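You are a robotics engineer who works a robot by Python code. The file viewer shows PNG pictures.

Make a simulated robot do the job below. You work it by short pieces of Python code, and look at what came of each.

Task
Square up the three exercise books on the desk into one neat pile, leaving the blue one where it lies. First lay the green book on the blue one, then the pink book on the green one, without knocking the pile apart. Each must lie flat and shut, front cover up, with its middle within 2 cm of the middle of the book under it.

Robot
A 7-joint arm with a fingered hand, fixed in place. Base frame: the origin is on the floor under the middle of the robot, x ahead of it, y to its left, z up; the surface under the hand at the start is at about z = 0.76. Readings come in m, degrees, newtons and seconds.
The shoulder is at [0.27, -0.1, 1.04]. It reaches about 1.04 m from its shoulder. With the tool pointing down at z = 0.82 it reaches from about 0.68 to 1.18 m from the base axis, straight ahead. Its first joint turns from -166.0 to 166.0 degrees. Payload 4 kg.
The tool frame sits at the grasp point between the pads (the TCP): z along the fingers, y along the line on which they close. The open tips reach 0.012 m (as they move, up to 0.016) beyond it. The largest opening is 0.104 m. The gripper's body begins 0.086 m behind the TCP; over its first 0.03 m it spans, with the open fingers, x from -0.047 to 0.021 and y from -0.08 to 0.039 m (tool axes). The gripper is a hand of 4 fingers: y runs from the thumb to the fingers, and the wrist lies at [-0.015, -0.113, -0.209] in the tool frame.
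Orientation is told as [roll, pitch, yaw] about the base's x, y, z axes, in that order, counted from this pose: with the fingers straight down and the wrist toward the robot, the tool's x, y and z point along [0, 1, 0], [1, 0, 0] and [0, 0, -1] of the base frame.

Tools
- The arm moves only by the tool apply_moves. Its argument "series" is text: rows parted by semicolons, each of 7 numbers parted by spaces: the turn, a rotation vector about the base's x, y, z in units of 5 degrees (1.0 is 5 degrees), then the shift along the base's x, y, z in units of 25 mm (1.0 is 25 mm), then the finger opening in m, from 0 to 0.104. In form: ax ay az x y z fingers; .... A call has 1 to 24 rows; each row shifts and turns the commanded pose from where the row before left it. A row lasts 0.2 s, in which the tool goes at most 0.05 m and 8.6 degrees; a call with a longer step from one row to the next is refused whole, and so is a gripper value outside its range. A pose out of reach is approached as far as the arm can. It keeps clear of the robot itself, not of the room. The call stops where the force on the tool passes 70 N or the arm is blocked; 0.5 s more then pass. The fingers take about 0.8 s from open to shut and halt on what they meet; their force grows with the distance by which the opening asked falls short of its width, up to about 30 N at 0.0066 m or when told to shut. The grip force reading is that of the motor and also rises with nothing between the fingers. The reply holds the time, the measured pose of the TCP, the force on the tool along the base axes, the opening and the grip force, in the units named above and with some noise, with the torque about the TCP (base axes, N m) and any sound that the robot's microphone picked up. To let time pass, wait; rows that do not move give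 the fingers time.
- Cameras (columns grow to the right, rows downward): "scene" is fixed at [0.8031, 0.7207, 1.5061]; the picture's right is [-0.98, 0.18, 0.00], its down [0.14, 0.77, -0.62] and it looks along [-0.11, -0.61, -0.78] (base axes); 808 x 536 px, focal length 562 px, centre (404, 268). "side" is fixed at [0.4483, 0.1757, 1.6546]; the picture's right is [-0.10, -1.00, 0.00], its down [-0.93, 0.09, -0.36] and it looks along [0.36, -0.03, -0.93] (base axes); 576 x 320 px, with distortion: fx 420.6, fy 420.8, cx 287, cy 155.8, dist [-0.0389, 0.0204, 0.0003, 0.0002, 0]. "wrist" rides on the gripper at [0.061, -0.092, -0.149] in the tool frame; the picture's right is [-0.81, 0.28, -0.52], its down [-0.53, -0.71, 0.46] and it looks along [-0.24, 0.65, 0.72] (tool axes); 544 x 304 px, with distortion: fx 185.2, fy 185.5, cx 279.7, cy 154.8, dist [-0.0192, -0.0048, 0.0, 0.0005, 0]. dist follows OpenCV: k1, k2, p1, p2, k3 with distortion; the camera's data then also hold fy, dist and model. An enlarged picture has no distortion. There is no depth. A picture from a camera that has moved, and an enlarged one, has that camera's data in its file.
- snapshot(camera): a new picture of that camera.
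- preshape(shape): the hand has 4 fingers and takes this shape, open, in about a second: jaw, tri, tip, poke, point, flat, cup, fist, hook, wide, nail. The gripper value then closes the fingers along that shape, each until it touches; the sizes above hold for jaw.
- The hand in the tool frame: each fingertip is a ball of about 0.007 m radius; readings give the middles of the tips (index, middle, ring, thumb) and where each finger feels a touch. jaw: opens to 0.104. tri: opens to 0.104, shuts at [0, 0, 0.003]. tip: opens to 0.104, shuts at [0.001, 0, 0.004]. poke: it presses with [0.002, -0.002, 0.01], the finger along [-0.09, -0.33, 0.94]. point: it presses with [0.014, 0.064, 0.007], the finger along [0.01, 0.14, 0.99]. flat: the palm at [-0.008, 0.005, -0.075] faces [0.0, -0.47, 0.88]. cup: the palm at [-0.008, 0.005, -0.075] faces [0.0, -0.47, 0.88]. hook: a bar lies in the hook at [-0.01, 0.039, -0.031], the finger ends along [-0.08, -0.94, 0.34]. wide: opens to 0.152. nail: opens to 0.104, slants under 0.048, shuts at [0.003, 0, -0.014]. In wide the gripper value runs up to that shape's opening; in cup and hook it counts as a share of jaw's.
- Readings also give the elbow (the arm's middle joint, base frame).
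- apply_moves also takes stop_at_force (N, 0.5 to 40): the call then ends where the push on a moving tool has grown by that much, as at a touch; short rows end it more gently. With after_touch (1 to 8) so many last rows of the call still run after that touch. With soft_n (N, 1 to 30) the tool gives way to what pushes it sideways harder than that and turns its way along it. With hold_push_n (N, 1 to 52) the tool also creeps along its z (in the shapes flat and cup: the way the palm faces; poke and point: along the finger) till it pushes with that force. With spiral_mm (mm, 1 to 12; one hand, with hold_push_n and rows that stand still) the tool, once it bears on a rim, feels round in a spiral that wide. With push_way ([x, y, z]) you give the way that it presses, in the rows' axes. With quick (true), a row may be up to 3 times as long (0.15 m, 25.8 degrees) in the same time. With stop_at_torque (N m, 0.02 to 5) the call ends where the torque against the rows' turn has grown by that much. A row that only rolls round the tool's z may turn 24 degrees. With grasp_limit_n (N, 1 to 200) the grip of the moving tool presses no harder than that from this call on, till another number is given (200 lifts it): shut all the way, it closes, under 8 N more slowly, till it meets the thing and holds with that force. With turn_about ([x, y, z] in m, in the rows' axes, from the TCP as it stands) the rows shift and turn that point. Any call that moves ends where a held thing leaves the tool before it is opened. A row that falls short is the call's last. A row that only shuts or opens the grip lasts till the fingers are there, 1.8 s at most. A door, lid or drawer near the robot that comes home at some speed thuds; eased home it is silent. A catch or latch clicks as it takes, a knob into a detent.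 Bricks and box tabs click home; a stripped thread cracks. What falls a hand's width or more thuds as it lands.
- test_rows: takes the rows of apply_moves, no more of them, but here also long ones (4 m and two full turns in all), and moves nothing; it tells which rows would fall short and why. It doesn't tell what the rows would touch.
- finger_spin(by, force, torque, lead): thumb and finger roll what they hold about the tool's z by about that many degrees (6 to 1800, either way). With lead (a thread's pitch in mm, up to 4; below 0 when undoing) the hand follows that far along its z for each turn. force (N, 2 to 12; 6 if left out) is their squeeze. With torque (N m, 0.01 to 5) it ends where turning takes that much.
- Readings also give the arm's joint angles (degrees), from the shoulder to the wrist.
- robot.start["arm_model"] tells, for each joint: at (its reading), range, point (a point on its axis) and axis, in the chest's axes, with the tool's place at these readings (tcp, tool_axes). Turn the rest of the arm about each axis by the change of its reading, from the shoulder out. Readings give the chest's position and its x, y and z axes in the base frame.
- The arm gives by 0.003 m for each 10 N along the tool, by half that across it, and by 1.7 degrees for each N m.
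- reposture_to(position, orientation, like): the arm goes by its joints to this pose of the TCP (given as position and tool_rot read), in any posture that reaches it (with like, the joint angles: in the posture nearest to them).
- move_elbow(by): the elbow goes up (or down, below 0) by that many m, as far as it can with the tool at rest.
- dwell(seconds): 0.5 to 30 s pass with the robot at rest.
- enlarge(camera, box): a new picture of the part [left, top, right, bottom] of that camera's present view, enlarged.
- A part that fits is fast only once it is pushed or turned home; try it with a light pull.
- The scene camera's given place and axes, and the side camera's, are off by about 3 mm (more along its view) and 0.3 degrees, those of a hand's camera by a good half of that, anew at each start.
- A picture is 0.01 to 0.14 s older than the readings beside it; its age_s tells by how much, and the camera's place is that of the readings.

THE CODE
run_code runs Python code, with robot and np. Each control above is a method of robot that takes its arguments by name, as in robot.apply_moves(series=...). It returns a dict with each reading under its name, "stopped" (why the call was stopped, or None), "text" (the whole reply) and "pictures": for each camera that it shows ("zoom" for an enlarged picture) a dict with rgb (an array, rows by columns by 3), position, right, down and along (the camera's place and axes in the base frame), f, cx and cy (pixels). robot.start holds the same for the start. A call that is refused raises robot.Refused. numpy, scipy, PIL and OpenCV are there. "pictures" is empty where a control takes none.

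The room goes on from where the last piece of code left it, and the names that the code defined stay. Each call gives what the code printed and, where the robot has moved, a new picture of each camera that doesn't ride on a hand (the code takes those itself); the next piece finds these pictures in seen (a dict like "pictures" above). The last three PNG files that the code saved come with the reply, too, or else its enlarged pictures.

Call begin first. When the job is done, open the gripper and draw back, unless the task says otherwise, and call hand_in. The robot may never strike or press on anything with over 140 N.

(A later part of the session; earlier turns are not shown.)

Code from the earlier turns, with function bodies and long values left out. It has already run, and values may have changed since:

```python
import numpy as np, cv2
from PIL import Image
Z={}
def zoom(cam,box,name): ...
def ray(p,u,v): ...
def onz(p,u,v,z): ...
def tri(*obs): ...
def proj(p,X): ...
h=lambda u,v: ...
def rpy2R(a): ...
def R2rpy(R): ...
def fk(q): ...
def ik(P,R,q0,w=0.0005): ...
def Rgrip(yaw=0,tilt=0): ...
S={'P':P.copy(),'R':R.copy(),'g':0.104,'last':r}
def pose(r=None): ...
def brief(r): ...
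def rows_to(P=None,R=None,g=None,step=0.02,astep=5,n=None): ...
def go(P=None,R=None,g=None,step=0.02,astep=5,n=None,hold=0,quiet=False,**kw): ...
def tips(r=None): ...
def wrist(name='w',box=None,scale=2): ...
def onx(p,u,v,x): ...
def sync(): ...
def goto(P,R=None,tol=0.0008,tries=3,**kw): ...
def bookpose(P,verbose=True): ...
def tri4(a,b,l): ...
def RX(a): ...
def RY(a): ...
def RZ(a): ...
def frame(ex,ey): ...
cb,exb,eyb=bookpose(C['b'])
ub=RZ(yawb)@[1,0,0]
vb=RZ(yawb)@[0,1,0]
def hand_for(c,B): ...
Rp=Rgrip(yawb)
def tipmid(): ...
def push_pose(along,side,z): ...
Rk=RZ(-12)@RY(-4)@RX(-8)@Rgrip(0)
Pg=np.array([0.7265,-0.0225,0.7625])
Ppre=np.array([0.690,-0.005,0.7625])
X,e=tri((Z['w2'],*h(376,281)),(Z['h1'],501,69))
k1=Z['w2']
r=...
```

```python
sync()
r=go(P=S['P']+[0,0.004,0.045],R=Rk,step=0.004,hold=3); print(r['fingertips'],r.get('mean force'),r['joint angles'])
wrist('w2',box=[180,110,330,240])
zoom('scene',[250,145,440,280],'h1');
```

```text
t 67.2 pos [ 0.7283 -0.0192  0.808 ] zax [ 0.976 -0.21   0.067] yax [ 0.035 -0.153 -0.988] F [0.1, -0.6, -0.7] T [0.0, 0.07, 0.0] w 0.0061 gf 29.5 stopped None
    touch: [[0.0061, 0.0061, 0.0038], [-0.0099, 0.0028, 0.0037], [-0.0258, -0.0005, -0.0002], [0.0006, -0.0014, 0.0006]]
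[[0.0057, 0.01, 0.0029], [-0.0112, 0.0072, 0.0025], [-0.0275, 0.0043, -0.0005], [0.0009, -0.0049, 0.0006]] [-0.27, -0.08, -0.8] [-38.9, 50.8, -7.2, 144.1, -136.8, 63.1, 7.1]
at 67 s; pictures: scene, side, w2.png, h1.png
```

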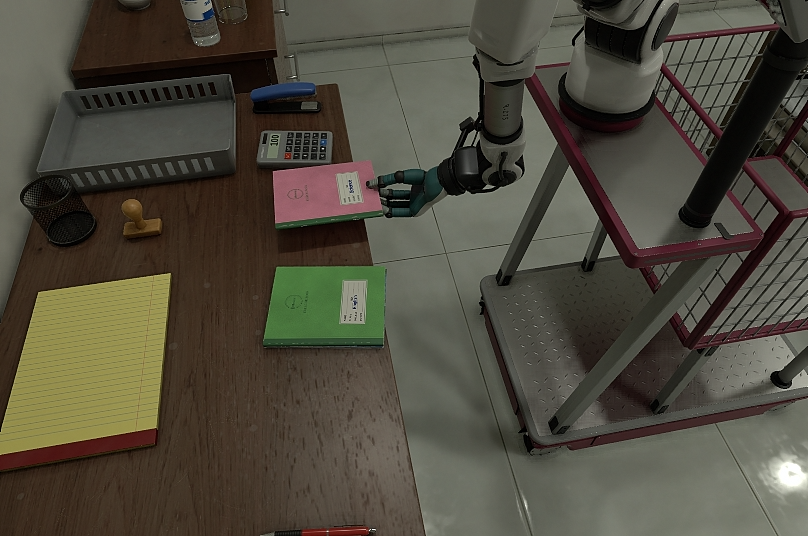

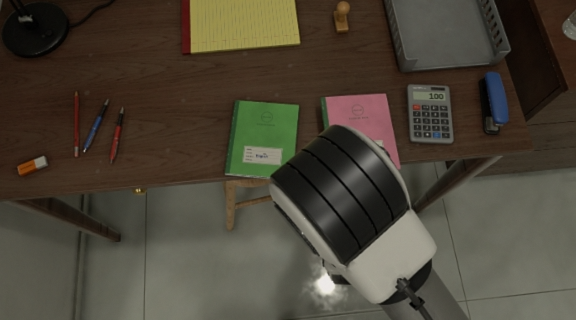

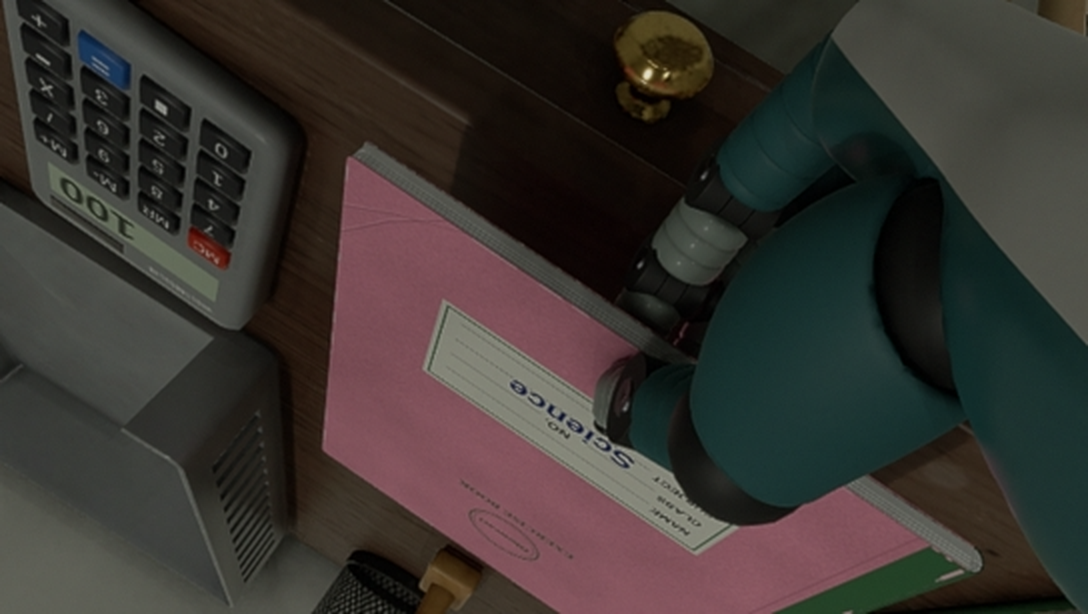

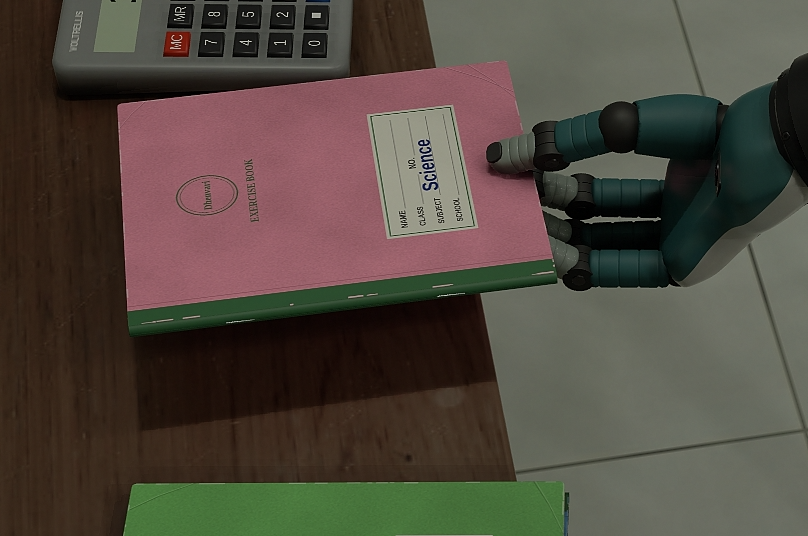

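```python
sync()
r=go(P=[0.722,0.210,0.812],R=RZ(-10.5)@Rk,step=0.008,astep=2,hold=0); 
r=robot.dwell(seconds=0.5); S['last']=r; brief(r)
wrist('w2',box=[160,110,330,240])
zoom('scene',[240,230,430,370],'h1')
p=zoom('side',[215,87,315,197],'s1'); Image.fromarray(p['rgb']).resize((1152,640),Image.LANCZOS).save('s1.png')
```

```text
t 73.9 pos [0.721  0.2116 0.8094] zax [ 0.921 -0.382  0.075] yax [ 0.016 -0.157 -0.987] F [-0.1, 0.0, -1.4] T [0.02, 0.09, -0.03] w 0.0065 gf 30.3 stopped None
    touch: [[0.006, 0.0047, 0.0033], [-0.01, 0.0029, 0.0023], [-0.0271, 0.0003, 0.0008], [0.0014, -0.0009, 0.0]]
t 74.4 pos [0.721  0.2117 0.8095] zax [ 0.921 -0.381  0.077] yax [ 0.016 -0.159 -0.987] F [0.1, -0.4, -0.7] T [-0.01, 0.09, -0.03] w 0.0062 gf 29.5 stopped None
    touch: [[0.0063, 0.0051, 0.0026], [-0.0094, 0.0024, 0.0045], [-0.026, 0.0005, 0.0011], [0.0012, -0.0015, 0.0002]]
at 74 s; pictures: scene, side, w2.png, h1.png, s1.png
```

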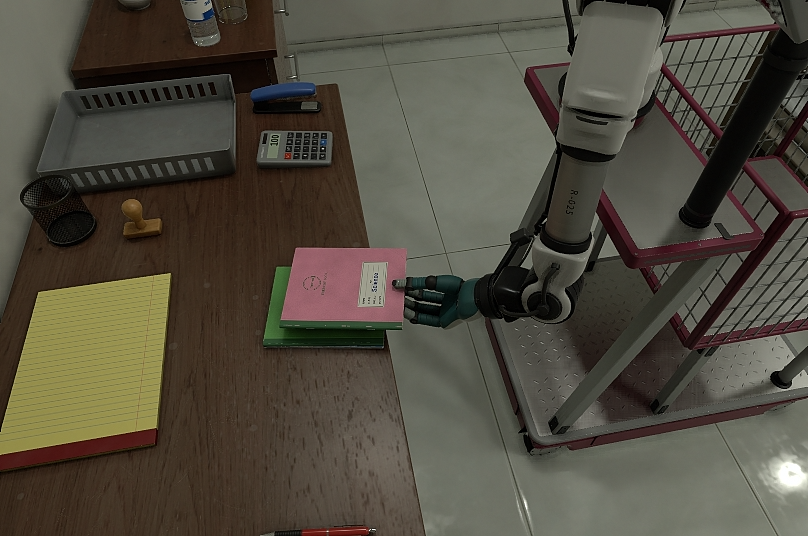

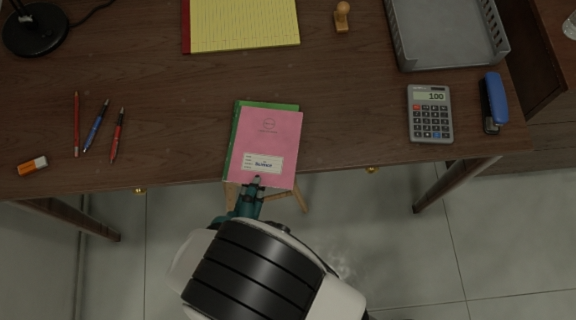

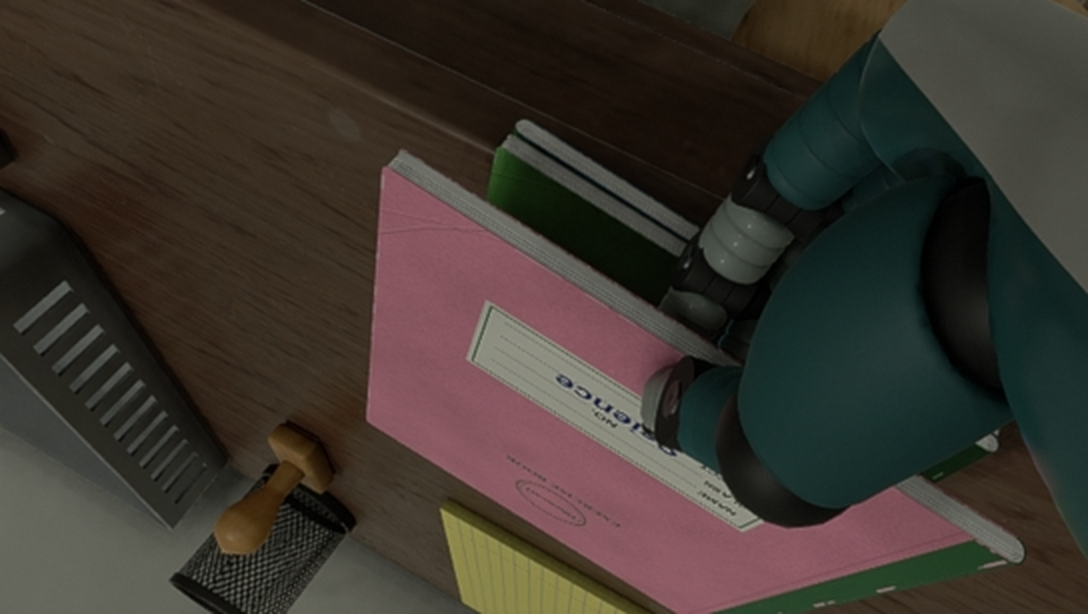

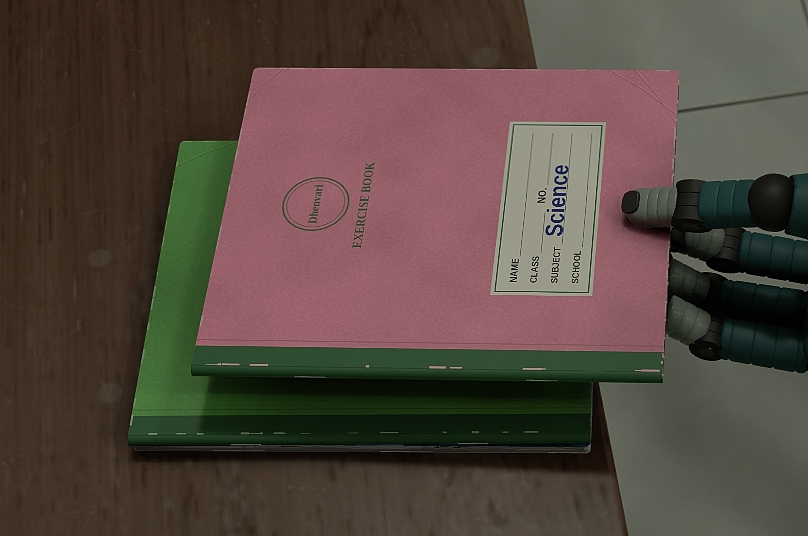

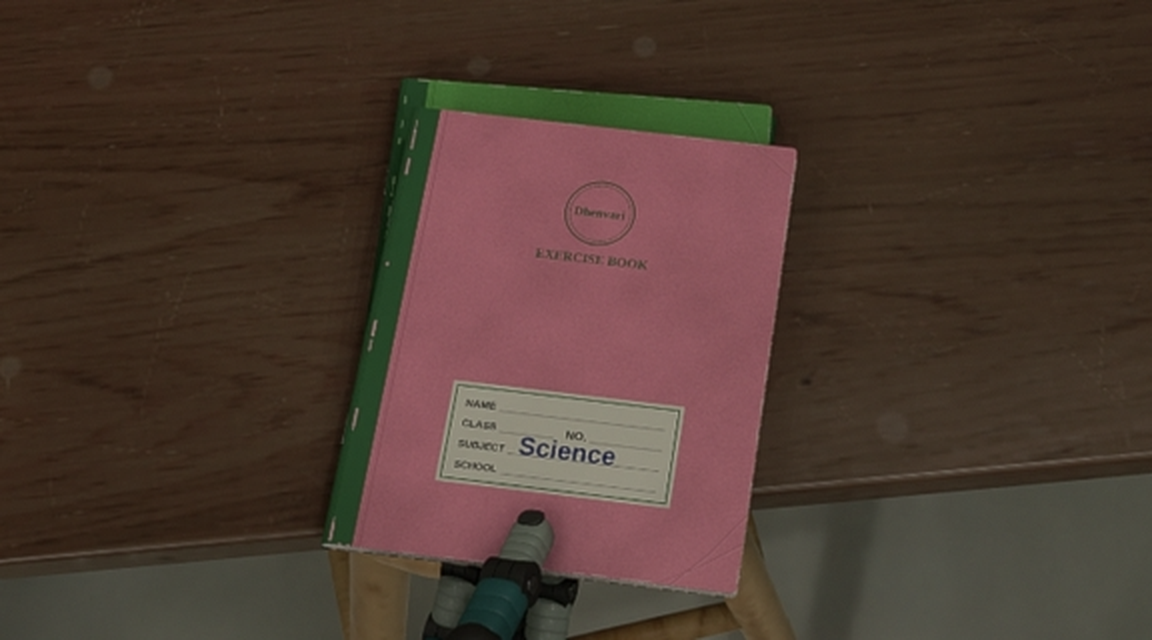

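```python
c,ex,ey=bookpose(tri4('h1','s1',[((253,68),(797,149)),((679,70),(737,593)),((663,373),(324,544)),((192,366),(412,108))]))
print('offset along/side',(c-cb)@ub,(c-cb)@vb)
p,Rm=pose(); B=frame(ex,ey)
inh={'c':Rm.T@(c-p),'B':Rm.T@B}
Bt=RZ(-10.8)@RX(0.7)@RY(0.2)
ct=np.r_[cb[:2],0.7755]-0.0295*ub
Pt,Rt=hand_for(ct,Bt); ft=Pt+np.array(S['last']['fingertips'])@Rt.T
print(Pt,ft,'tip centre to pile edge',-((ft-cb)@ub+0.091))
Pa,Ra=hand_for(ct+[0,0,0.010],Bt)
goto(Pa,Ra,step=0.003,astep=1,hold=1,tries=3)
zoom('scene',[240,240,430,370],'h1')
p=zoom('side',[215,92,315,197],'s1'); Image.fromarray(p['rgb']).resize((1152,640),Image.LANCZOS).save('s1.png')
```

```text
[[0.8715 0.0991 0.8036]
 [0.6933 0.1407 0.8123]
 [0.7266 0.2873 0.8113]
 [0.9037 0.2467 0.804 ]]
centre [0.7988 0.1934 0.8078] yaw -13.0 pitch(up+) -2.5 roll(left up+) -0.1
offset along/side -0.032162576831780934 -0.007399895627542162
[0.7244 0.2155 0.774 ] [[0.726  0.2074 0.7655]
 [0.7309 0.2229 0.7657]
 [0.7345 0.2406 0.7643]
 [0.7248 0.2148 0.7797]] tip centre to pile edge [0.0153 0.0135 0.0133 0.0178]
t 78.0 pos [0.7233 0.213  0.7831] zax [ 0.934 -0.338  0.113] yax [ 0.064 -0.152 -0.986] F [-0.2, 0.6, -0.6] T [-0.01, 0.11, 0.0] w 0.0062 gf 29.5 stopped None
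    touch: [[0.0058, 0.0056, 0.003], [-0.011, 0.0031, 0.0036], [-0.0264, 0.0001, 0.0016], [0.0008, -0.0012, 0.0007]]
at 78 s; pictures: scene, side, h1.png, s1.png
```

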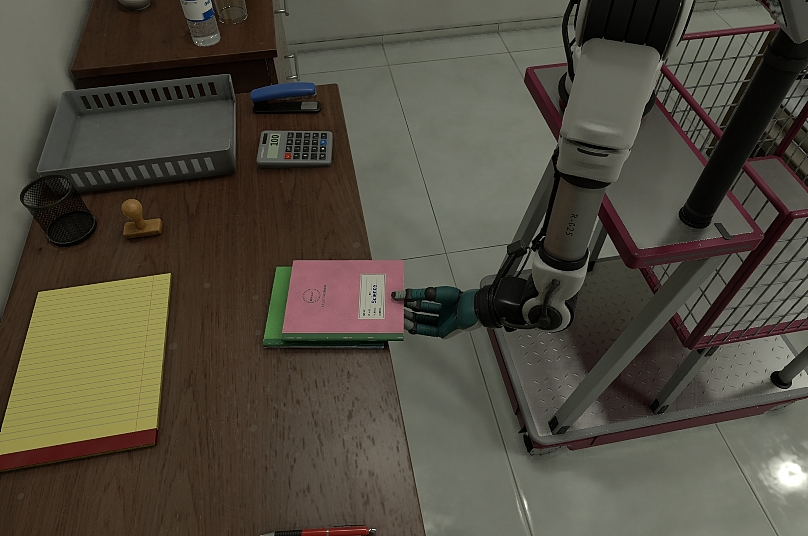

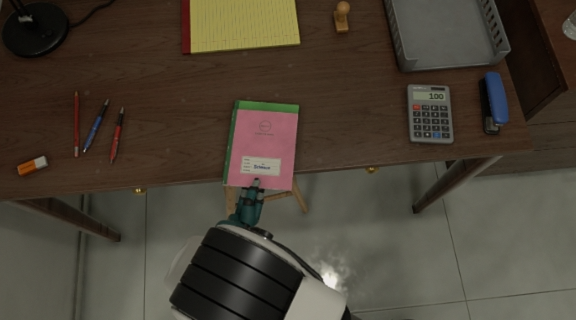

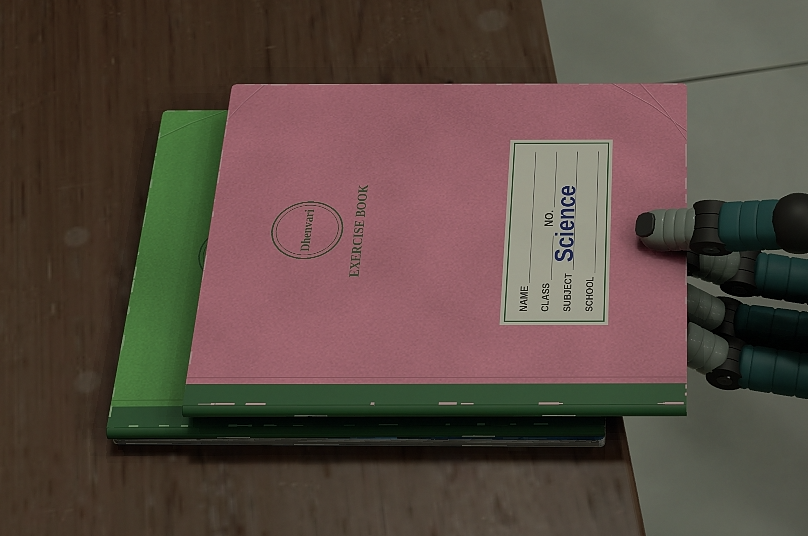

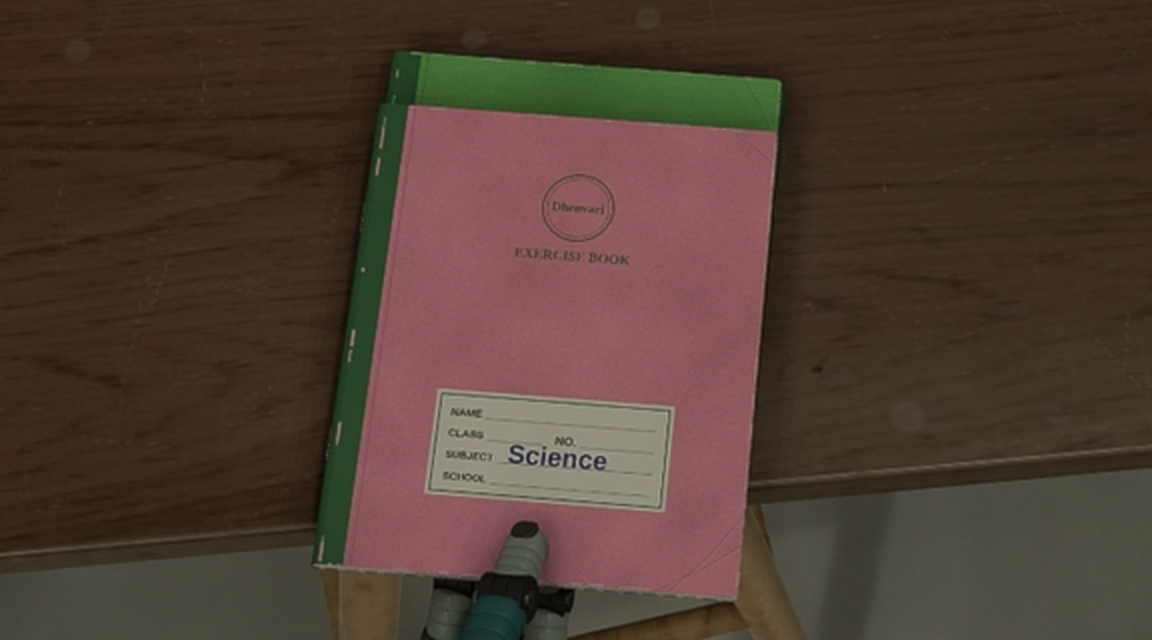

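```python
c,ex,ey=bookpose(tri4('h1','s1',[((232,84),(777,131)),((687,83),(738,597)),((686,407),(313,563)),((183,406),(380,103))]))
print('offset along/side',(c-cb)@ub,(c-cb)@vb)
d=np.r_[cb[:2],0.7755]-0.029*ub+0.0003*vb-c; print(d)
sync(); r=go(P=S['P']+d,step=0.0012,stop_at_force=2.5,hold=3); print(r.get('mean force'))
zoom('scene',[240,240,430,370],'h1')
p=zoom('side',[215,92,315,197],'s1'); Image.fromarray(p['rgb']).resize((1152,640),Image.LANCZOS).save('s1.png')
```

```text
[[0.879  0.1093 0.7851]
 [0.699  0.1422 0.7852]
 [0.7262 0.2907 0.7853]
 [0.905  0.2579 0.7864]]
centre [0.8023 0.2    0.7855] yaw -10.4 pitch(up+) 0.2 roll(left up+) 0.3
offset along/side -0.029932750698929186 -0.0002765044272485279
[ 0.001   0.0004 -0.01  ]
t 80.6 pos [0.7229 0.2135 0.7744] zax [ 0.934 -0.338  0.114] yax [ 0.066 -0.151 -0.986] F [0.4, 1.7, 0.4] T [0.04, 0.03, -0.04] w 0.0062 gf 30.0 stopped None
    touch: [[0.0065, 0.005, 0.0033], [-0.0089, 0.0035, 0.0029], [-0.0262, 0.0017, 0.0013], [0.0017, -0.0009, -0.0001]]
[-0.48, 0.25, 0.49]
at 81 s; pictures: scene, side, h1.png, s1.png
```

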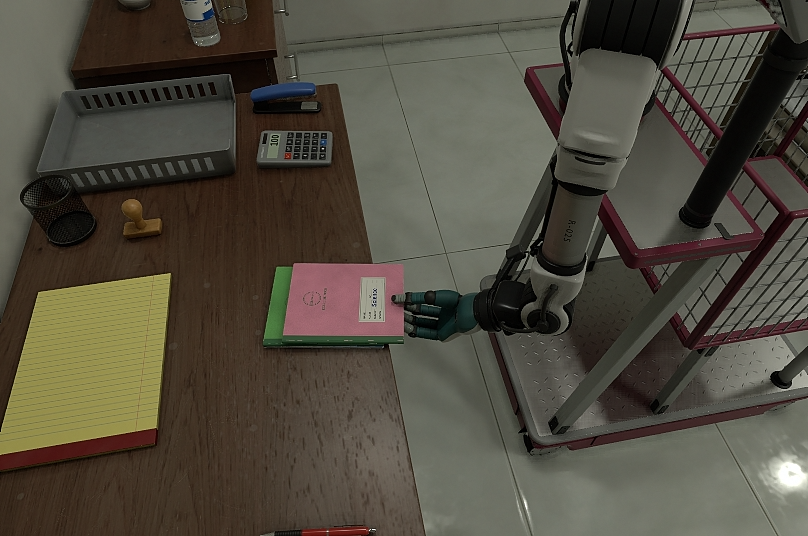

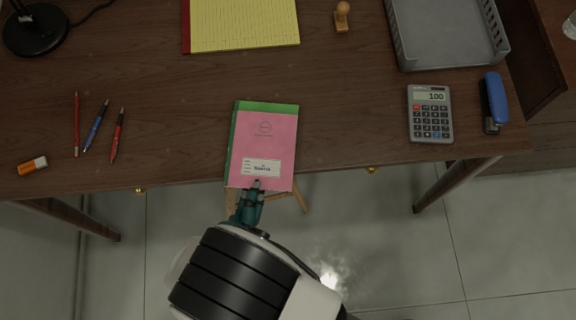

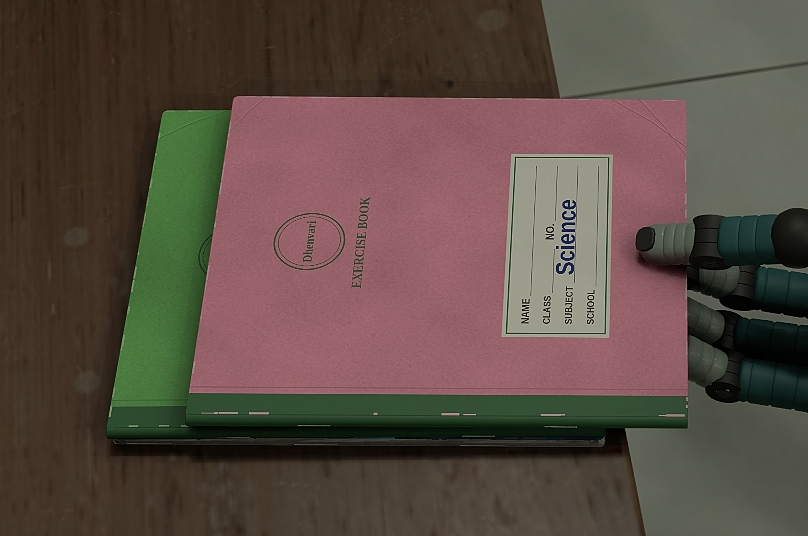

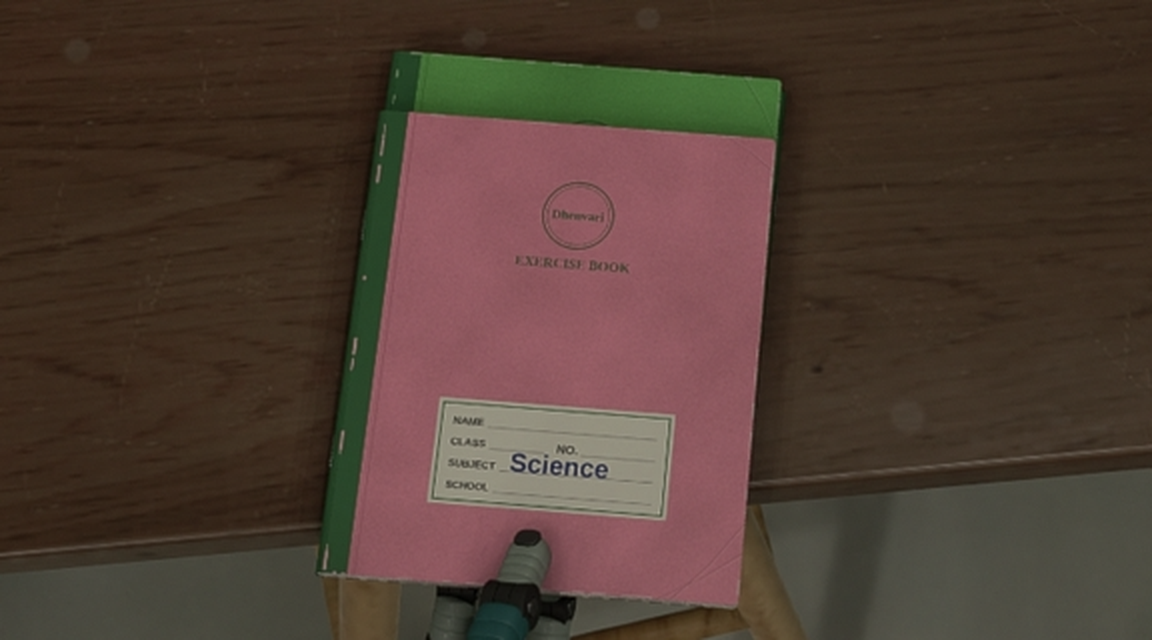

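```python
r=go(g=0.012,hold=2)
r=go(g=0.026,hold=3); print(tips())
sync(); go(P=S['P']-0.04*ub,step=0.006,hold=1)
tl=tipmid(); print(tl)
goto(push_pose(-0.091-0.031-0.018,0.0,0.7742),Rp,step=0.006,astep=2,hold=1)
T=tips(); print(T, (T-cb)@ub,(T-cb)@vb)
wrist('w2',box=[200,130,330,240])
zoom('scene',[240,240,430,370],'h1')
p=zoom('side',[215,92,315,197],'s1'); Image.fromarray(p['rgb']).resize((1152,640),Image.LANCZOS).save('s1.png')
```

```text
t 82.1 pos [0.7225 0.215  0.7735] zax [ 0.935 -0.337  0.114] yax [ 0.066 -0.151 -0.986] F [0.7, 0.6, -0.4] T [0.0, -0.02, 0.02] w 0.0126 gf 0.0 stopped None
    touch: [[0.0058, 0.0044, 0.0037], -, -, [-0.0005, -0.003, -0.0001]]
t 83.3 pos [0.7225 0.2151 0.7735] zax [ 0.934 -0.338  0.115] yax [ 0.066 -0.151 -0.986] F [-1.0, -0.5, 0.4] T [-0.02, 0.01, -0.01] w 0.0241 gf 0.0 stopped None
[[0.7256 0.2054 0.755 ]
 [0.7315 0.2207 0.7526]
 [0.7334 0.2371 0.751 ]
 [0.725  0.2164 0.7948]]
t 85.1 pos [0.6827 0.2221 0.7733] zax [ 0.935 -0.337  0.114] yax [ 0.066 -0.151 -0.986] F [-0.3, -0.9, -0.2] T [0.02, 0.0, 0.0] w 0.0243 gf 0.0 stopped None
[-0.0026  0.0202  0.004 ]
t 87.5 pos [0.6897 0.219  0.7949] zax [ 0.981 -0.193 -0.002] yax [-0.002 -0.003 -1.   ] F [0.9, 0.2, -0.5] T [-0.02, 0.01, -0.02] w 0.0243 gf 0.1 stopped None
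[[0.6925 0.2126 0.775 ]
 [0.6958 0.2288 0.7745]
 [0.695  0.2453 0.7752]
 [0.6939 0.2178 0.8159]] [-0.1402 -0.14   -0.1439 -0.1398] [-0.0089  0.0076  0.0237 -0.0035]
at 87 s; pictures: scene, side, w2.png, h1.png, s1.png
```

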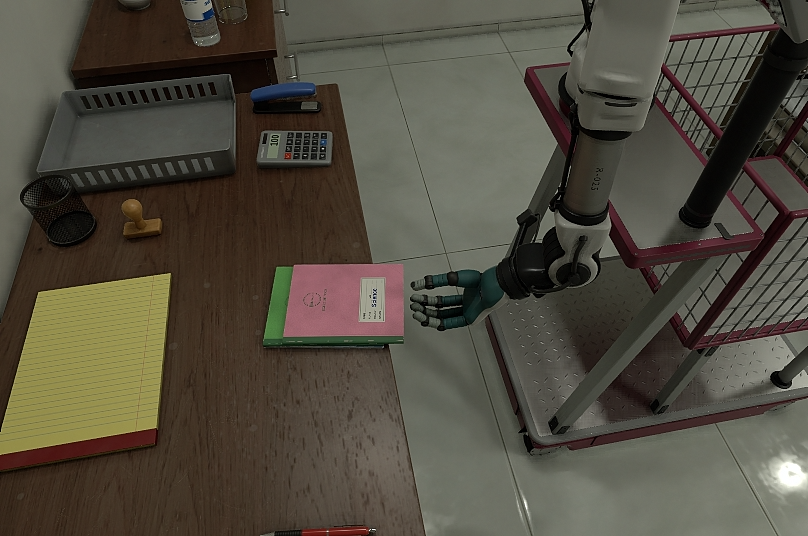

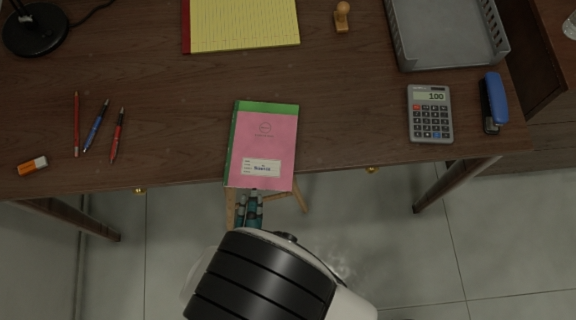

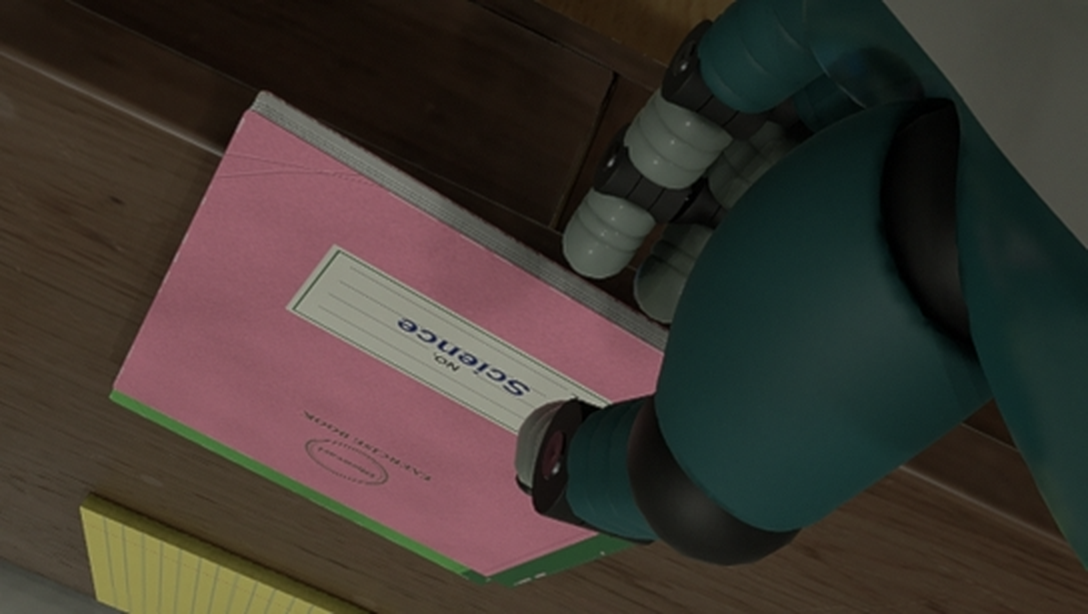

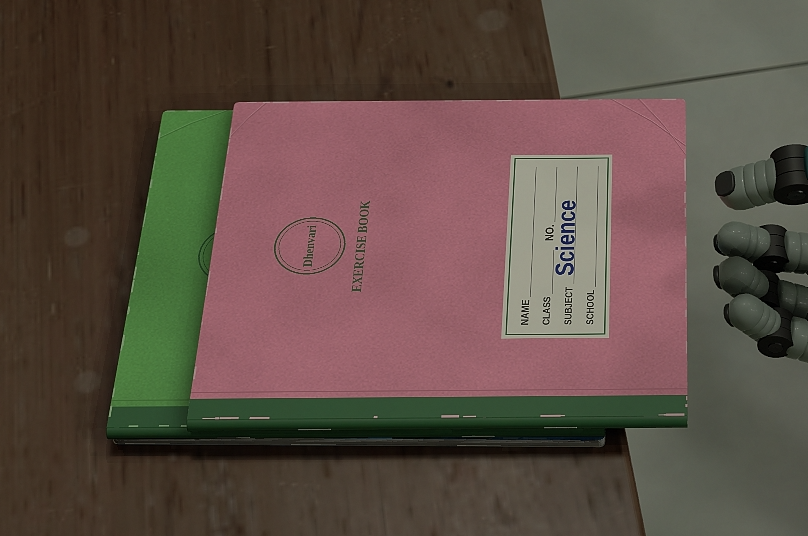

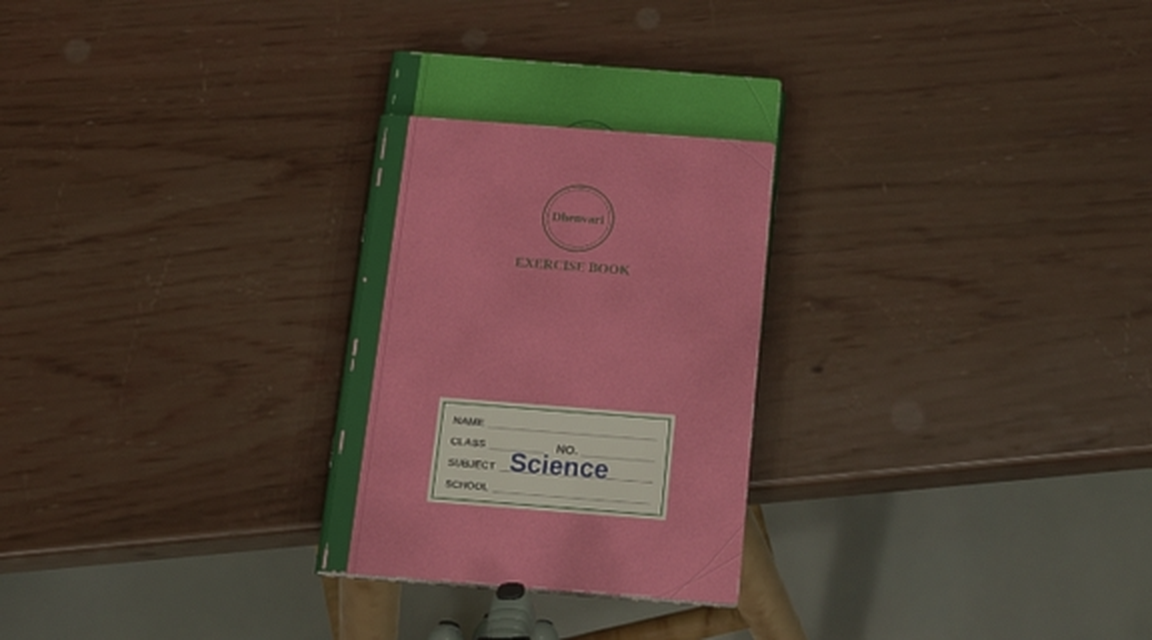

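```python
sync(); r=go(P=push_pose(-0.091-0.007-0.013,-0.0005,0.7742),R=Rp,step=0.002,stop_at_force=4,hold=1)
T=tips(); print(T, (T-cb)@ub,(T-cb)@vb)
wrist('w2',box=[200,130,330,240])
zoom('scene',[240,240,430,370],'h1')
p=zoom('side',[215,92,315,197],'s1'); Image.fromarray(p['rgb']).resize((1152,640),Image.LANCZOS).save('s1.png')
```

```text
t 91.2 pos [0.7167 0.215  0.7949] zax [ 0.982 -0.189  0.002] yax [ 0.003  0.002 -1.   ] F [0.0, 0.6, -0.2] T [-0.02, 0.0, 0.0] w 0.0264 gf 0.1 stopped None
    touch: [-, [-0.0066, 0.0175, 0.0125], -, -]
[[0.7182 0.2089 0.7752]
 [0.7228 0.2249 0.7745]
 [0.722  0.2414 0.7754]
 [0.7208 0.2138 0.8159]] [-0.1142 -0.1127 -0.1166 -0.1126] [-0.0075  0.009   0.0251 -0.0023]
at 91 s; pictures: scene, side, w2.png, h1.png, s1.png
```

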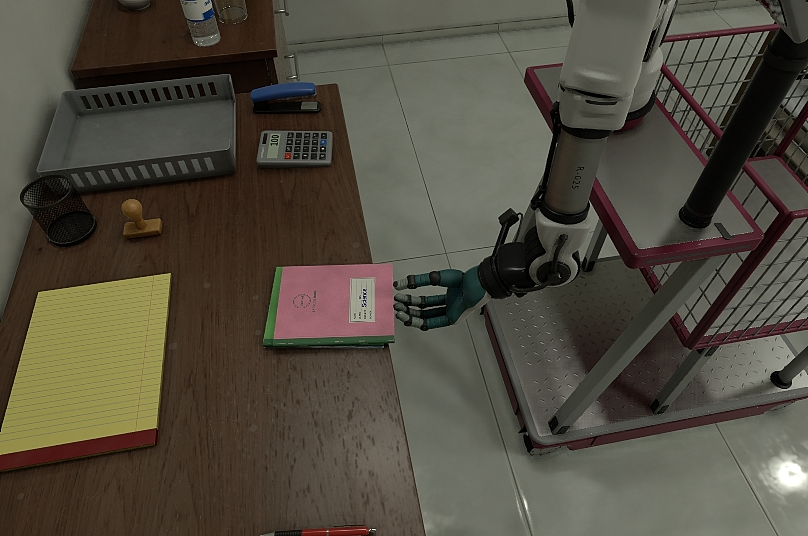

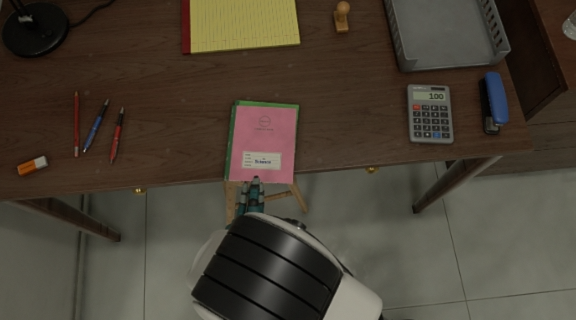

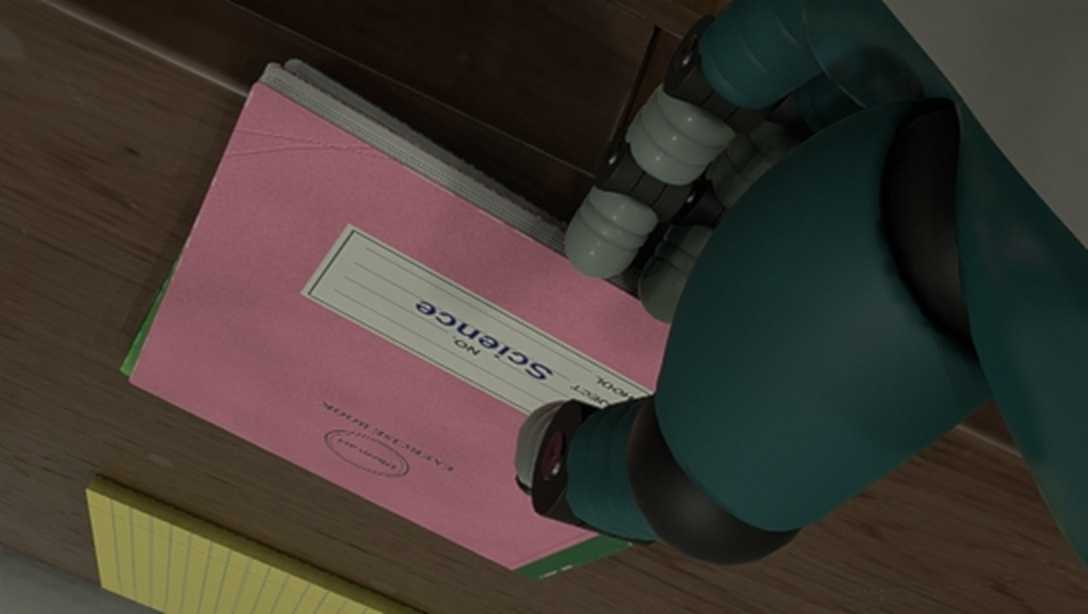

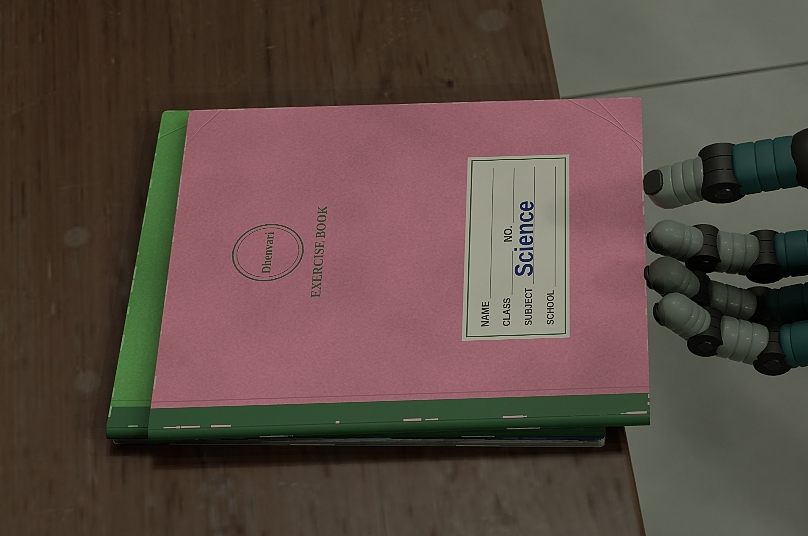

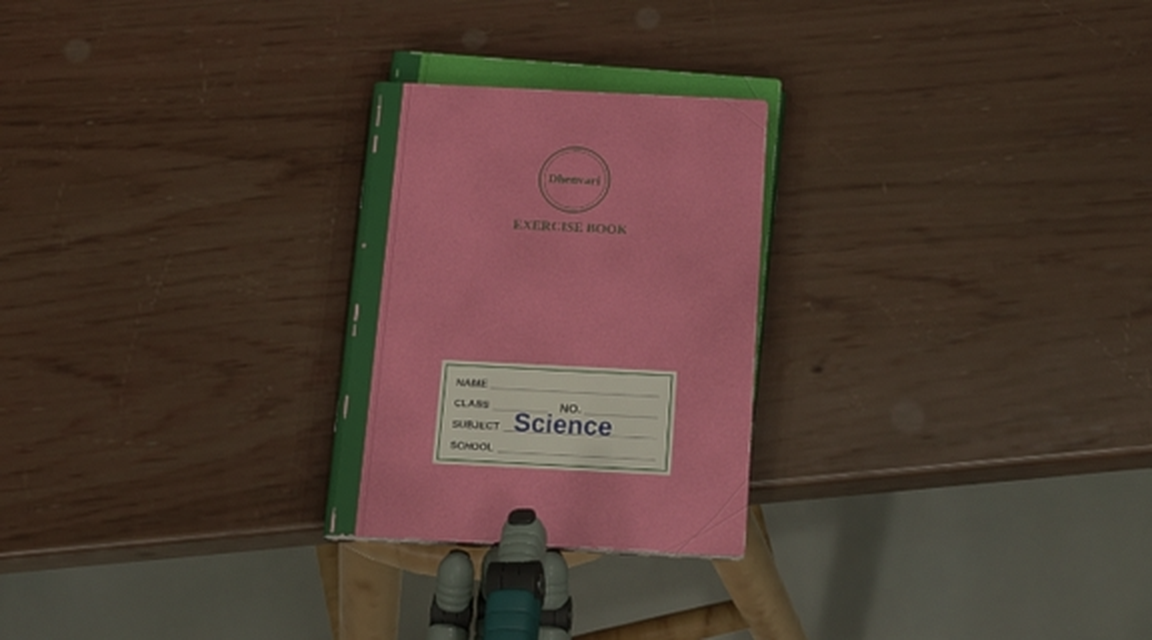

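```python
c,ex,ey=bookpose(tri4('h1','s1',[((189,110),(767,100)),((641,97),(745,554)),((650,416),(325,535)),((147,430),(374,82))]))
al=float((c-cb)@ub); print('offset along/side',al,(c-cb)@vb)
sync(); go(P=S['P']-0.005*ub,n=2,quiet=True)
goto(push_pose(-0.091-0.007-0.020,0.017,0.7742),Rp,step=0.005,tries=2)
sync(); r=go(P=push_pose(-0.091-0.007-0.0045,0.017,0.7742),R=Rp,step=0.0015,stop_at_force=3,hold=1)
T=tips(); print(T, (T-cb)@ub,(T-cb)@vb)
zoom('scene',[240,240,430,370],'h1')
p=zoom('side',[215,92,315,197],'s1'); Image.fromarray(p['rgb']).resize((1152,640),Image.LANCZOS).save('s1.png')
```

```text
[[0.8979 0.1109 0.7745]
 [0.7174 0.1378 0.7751]
 [0.7389 0.2871 0.777 ]
 [0.9192 0.2604 0.7777]]
centre [0.8184 0.199  0.7761] yaw -8.4 pitch(up+) 0.0 roll(left up+) 1.0
offset along/side -0.014001549876828516 0.0018225438592643403
t 93.7 pos [0.7165 0.2318 0.794 ] zax [ 0.982 -0.189 -0.006] yax [-0.006 -0.003 -1.   ] F [-0.1, 1.1, -0.3] T [0.03, 0.02, -0.02] w 0.0271 gf 0.1 stopped None
t 96.3 pos [0.7283 0.2272 0.7959] zax [ 0.982 -0.187  0.002] yax [ 0.002  0.002 -1.   ] F [-0.4, 0.0, 0.3] T [-0.01, -0.02, -0.02] w 0.027 gf 0.0 stopped None
[[0.731  0.2199 0.776 ]
 [0.7339 0.2376 0.7763]
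 [0.7336 0.2536 0.7764]
 [0.7324 0.2259 0.8169]] [-0.1037 -0.1043 -0.1076 -0.1035] [0.0057 0.0236 0.0393 0.0118]
at 96 s; pictures: scene, side, h1.png, s1.png
```

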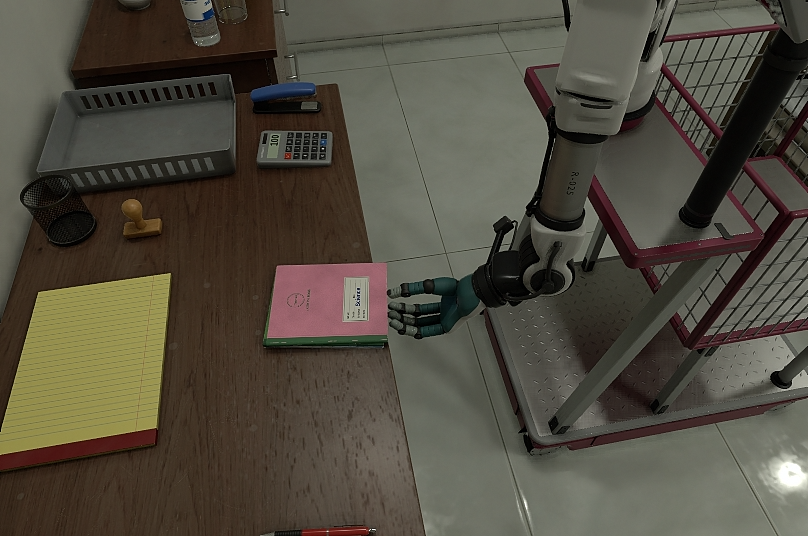

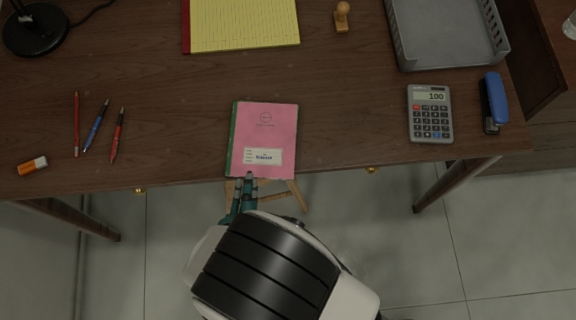

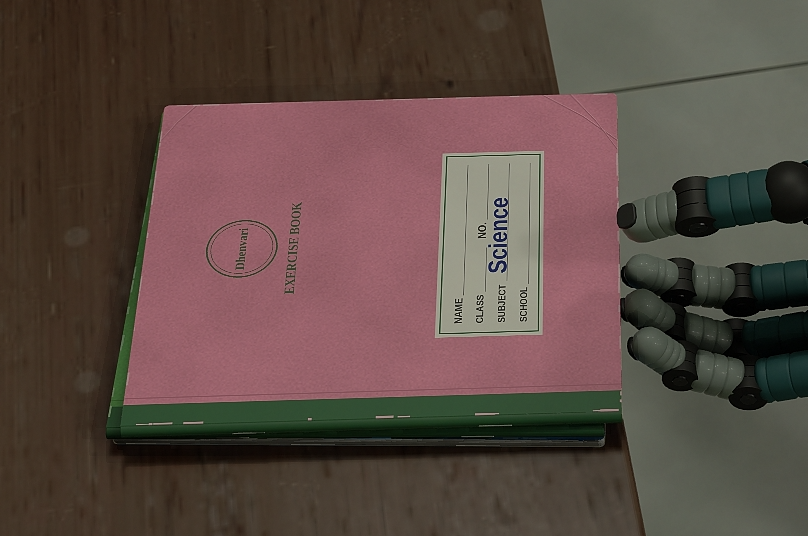

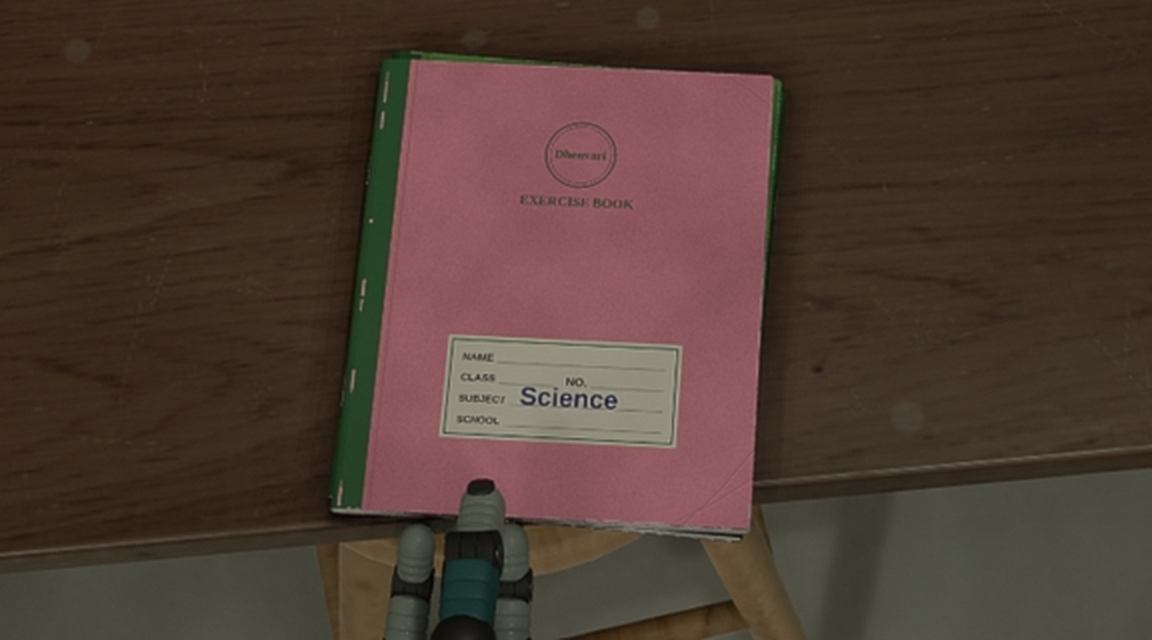

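```python
c,ex,ey=bookpose(tri4('h1','s1',[((163,105),(773,75)),((617,93),(751,528)),((622,414),(331,508)),((121,425),(382,58))]))
al=float((c-cb)@ub); print('offset along/side',al,(c-cb)@vb)
sync(); go(P=S['P']-0.007*ub,n=2,quiet=True)
goto(push_pose(-0.091-0.007-0.013,0.052,0.7738),Rp,step=0.006,tries=2)
sync(); r=go(P=push_pose(-0.091-0.007-0.0003,0.053,0.7738),R=Rp,step=0.001,stop_at_force=2.5,hold=1)
T=tips(); print(T, (T-cb)@ub,(T-cb)@vb)
sync(); go(P=S['P']-0.02*ub,step=0.005,hold=1)
wrist('w2',box=[150,90,330,240])
zoom('scene',[240,240,430,370],'h1')
p=zoom('side',[215,92,315,197],'s1'); Image.fromarray(p['rgb']).resize((1152,640),Image.LANCZOS).save('s1.png')
```

```text
[[0.9079 0.1075 0.7758]
 [0.7267 0.1347 0.776 ]
 [0.7489 0.2845 0.7771]
 [0.9285 0.2568 0.7785]]
centre [0.828  0.1959 0.7768] yaw -8.6 pitch(up+) 0.2 roll(left up+) 0.7
offset along/side -0.003951761097754219 0.0005571248388931574
t 99.2 pos [0.7283 0.2637 0.7951] zax [ 0.98  -0.199  0.002] yax [ 0.001 -0.005 -1.   ] F [0.1, 0.0, 0.6] T [-0.03, 0.0, 0.03] w 0.027 gf 0.0 stopped None
t 102.2 pos [0.7417 0.2659 0.7922] zax [ 0.981 -0.193  0.   ] yax [ 0.001  0.002 -1.   ] F [-0.6, 0.7, 0.0] T [0.0, 0.01, 0.04] w 0.027 gf 0.0 stopped None
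[[0.7443 0.2586 0.7723]
 [0.7473 0.2762 0.7726]
 [0.7471 0.2923 0.7726]
 [0.7458 0.2646 0.8132]] [-0.098  -0.0985 -0.1018 -0.0977] [0.0462 0.0641 0.0798 0.0524]
t 103.6 pos [0.7214 0.2711 0.7928] zax [ 0.982 -0.189  0.   ] yax [ 0.001  0.002 -1.   ] F [-0.4, 0.7, -0.4] T [-0.03, 0.01, -0.01] w 0.027 gf 0.0 stopped None
at 104 s; pictures: scene, side, w2.png, h1.png, s1.png
```

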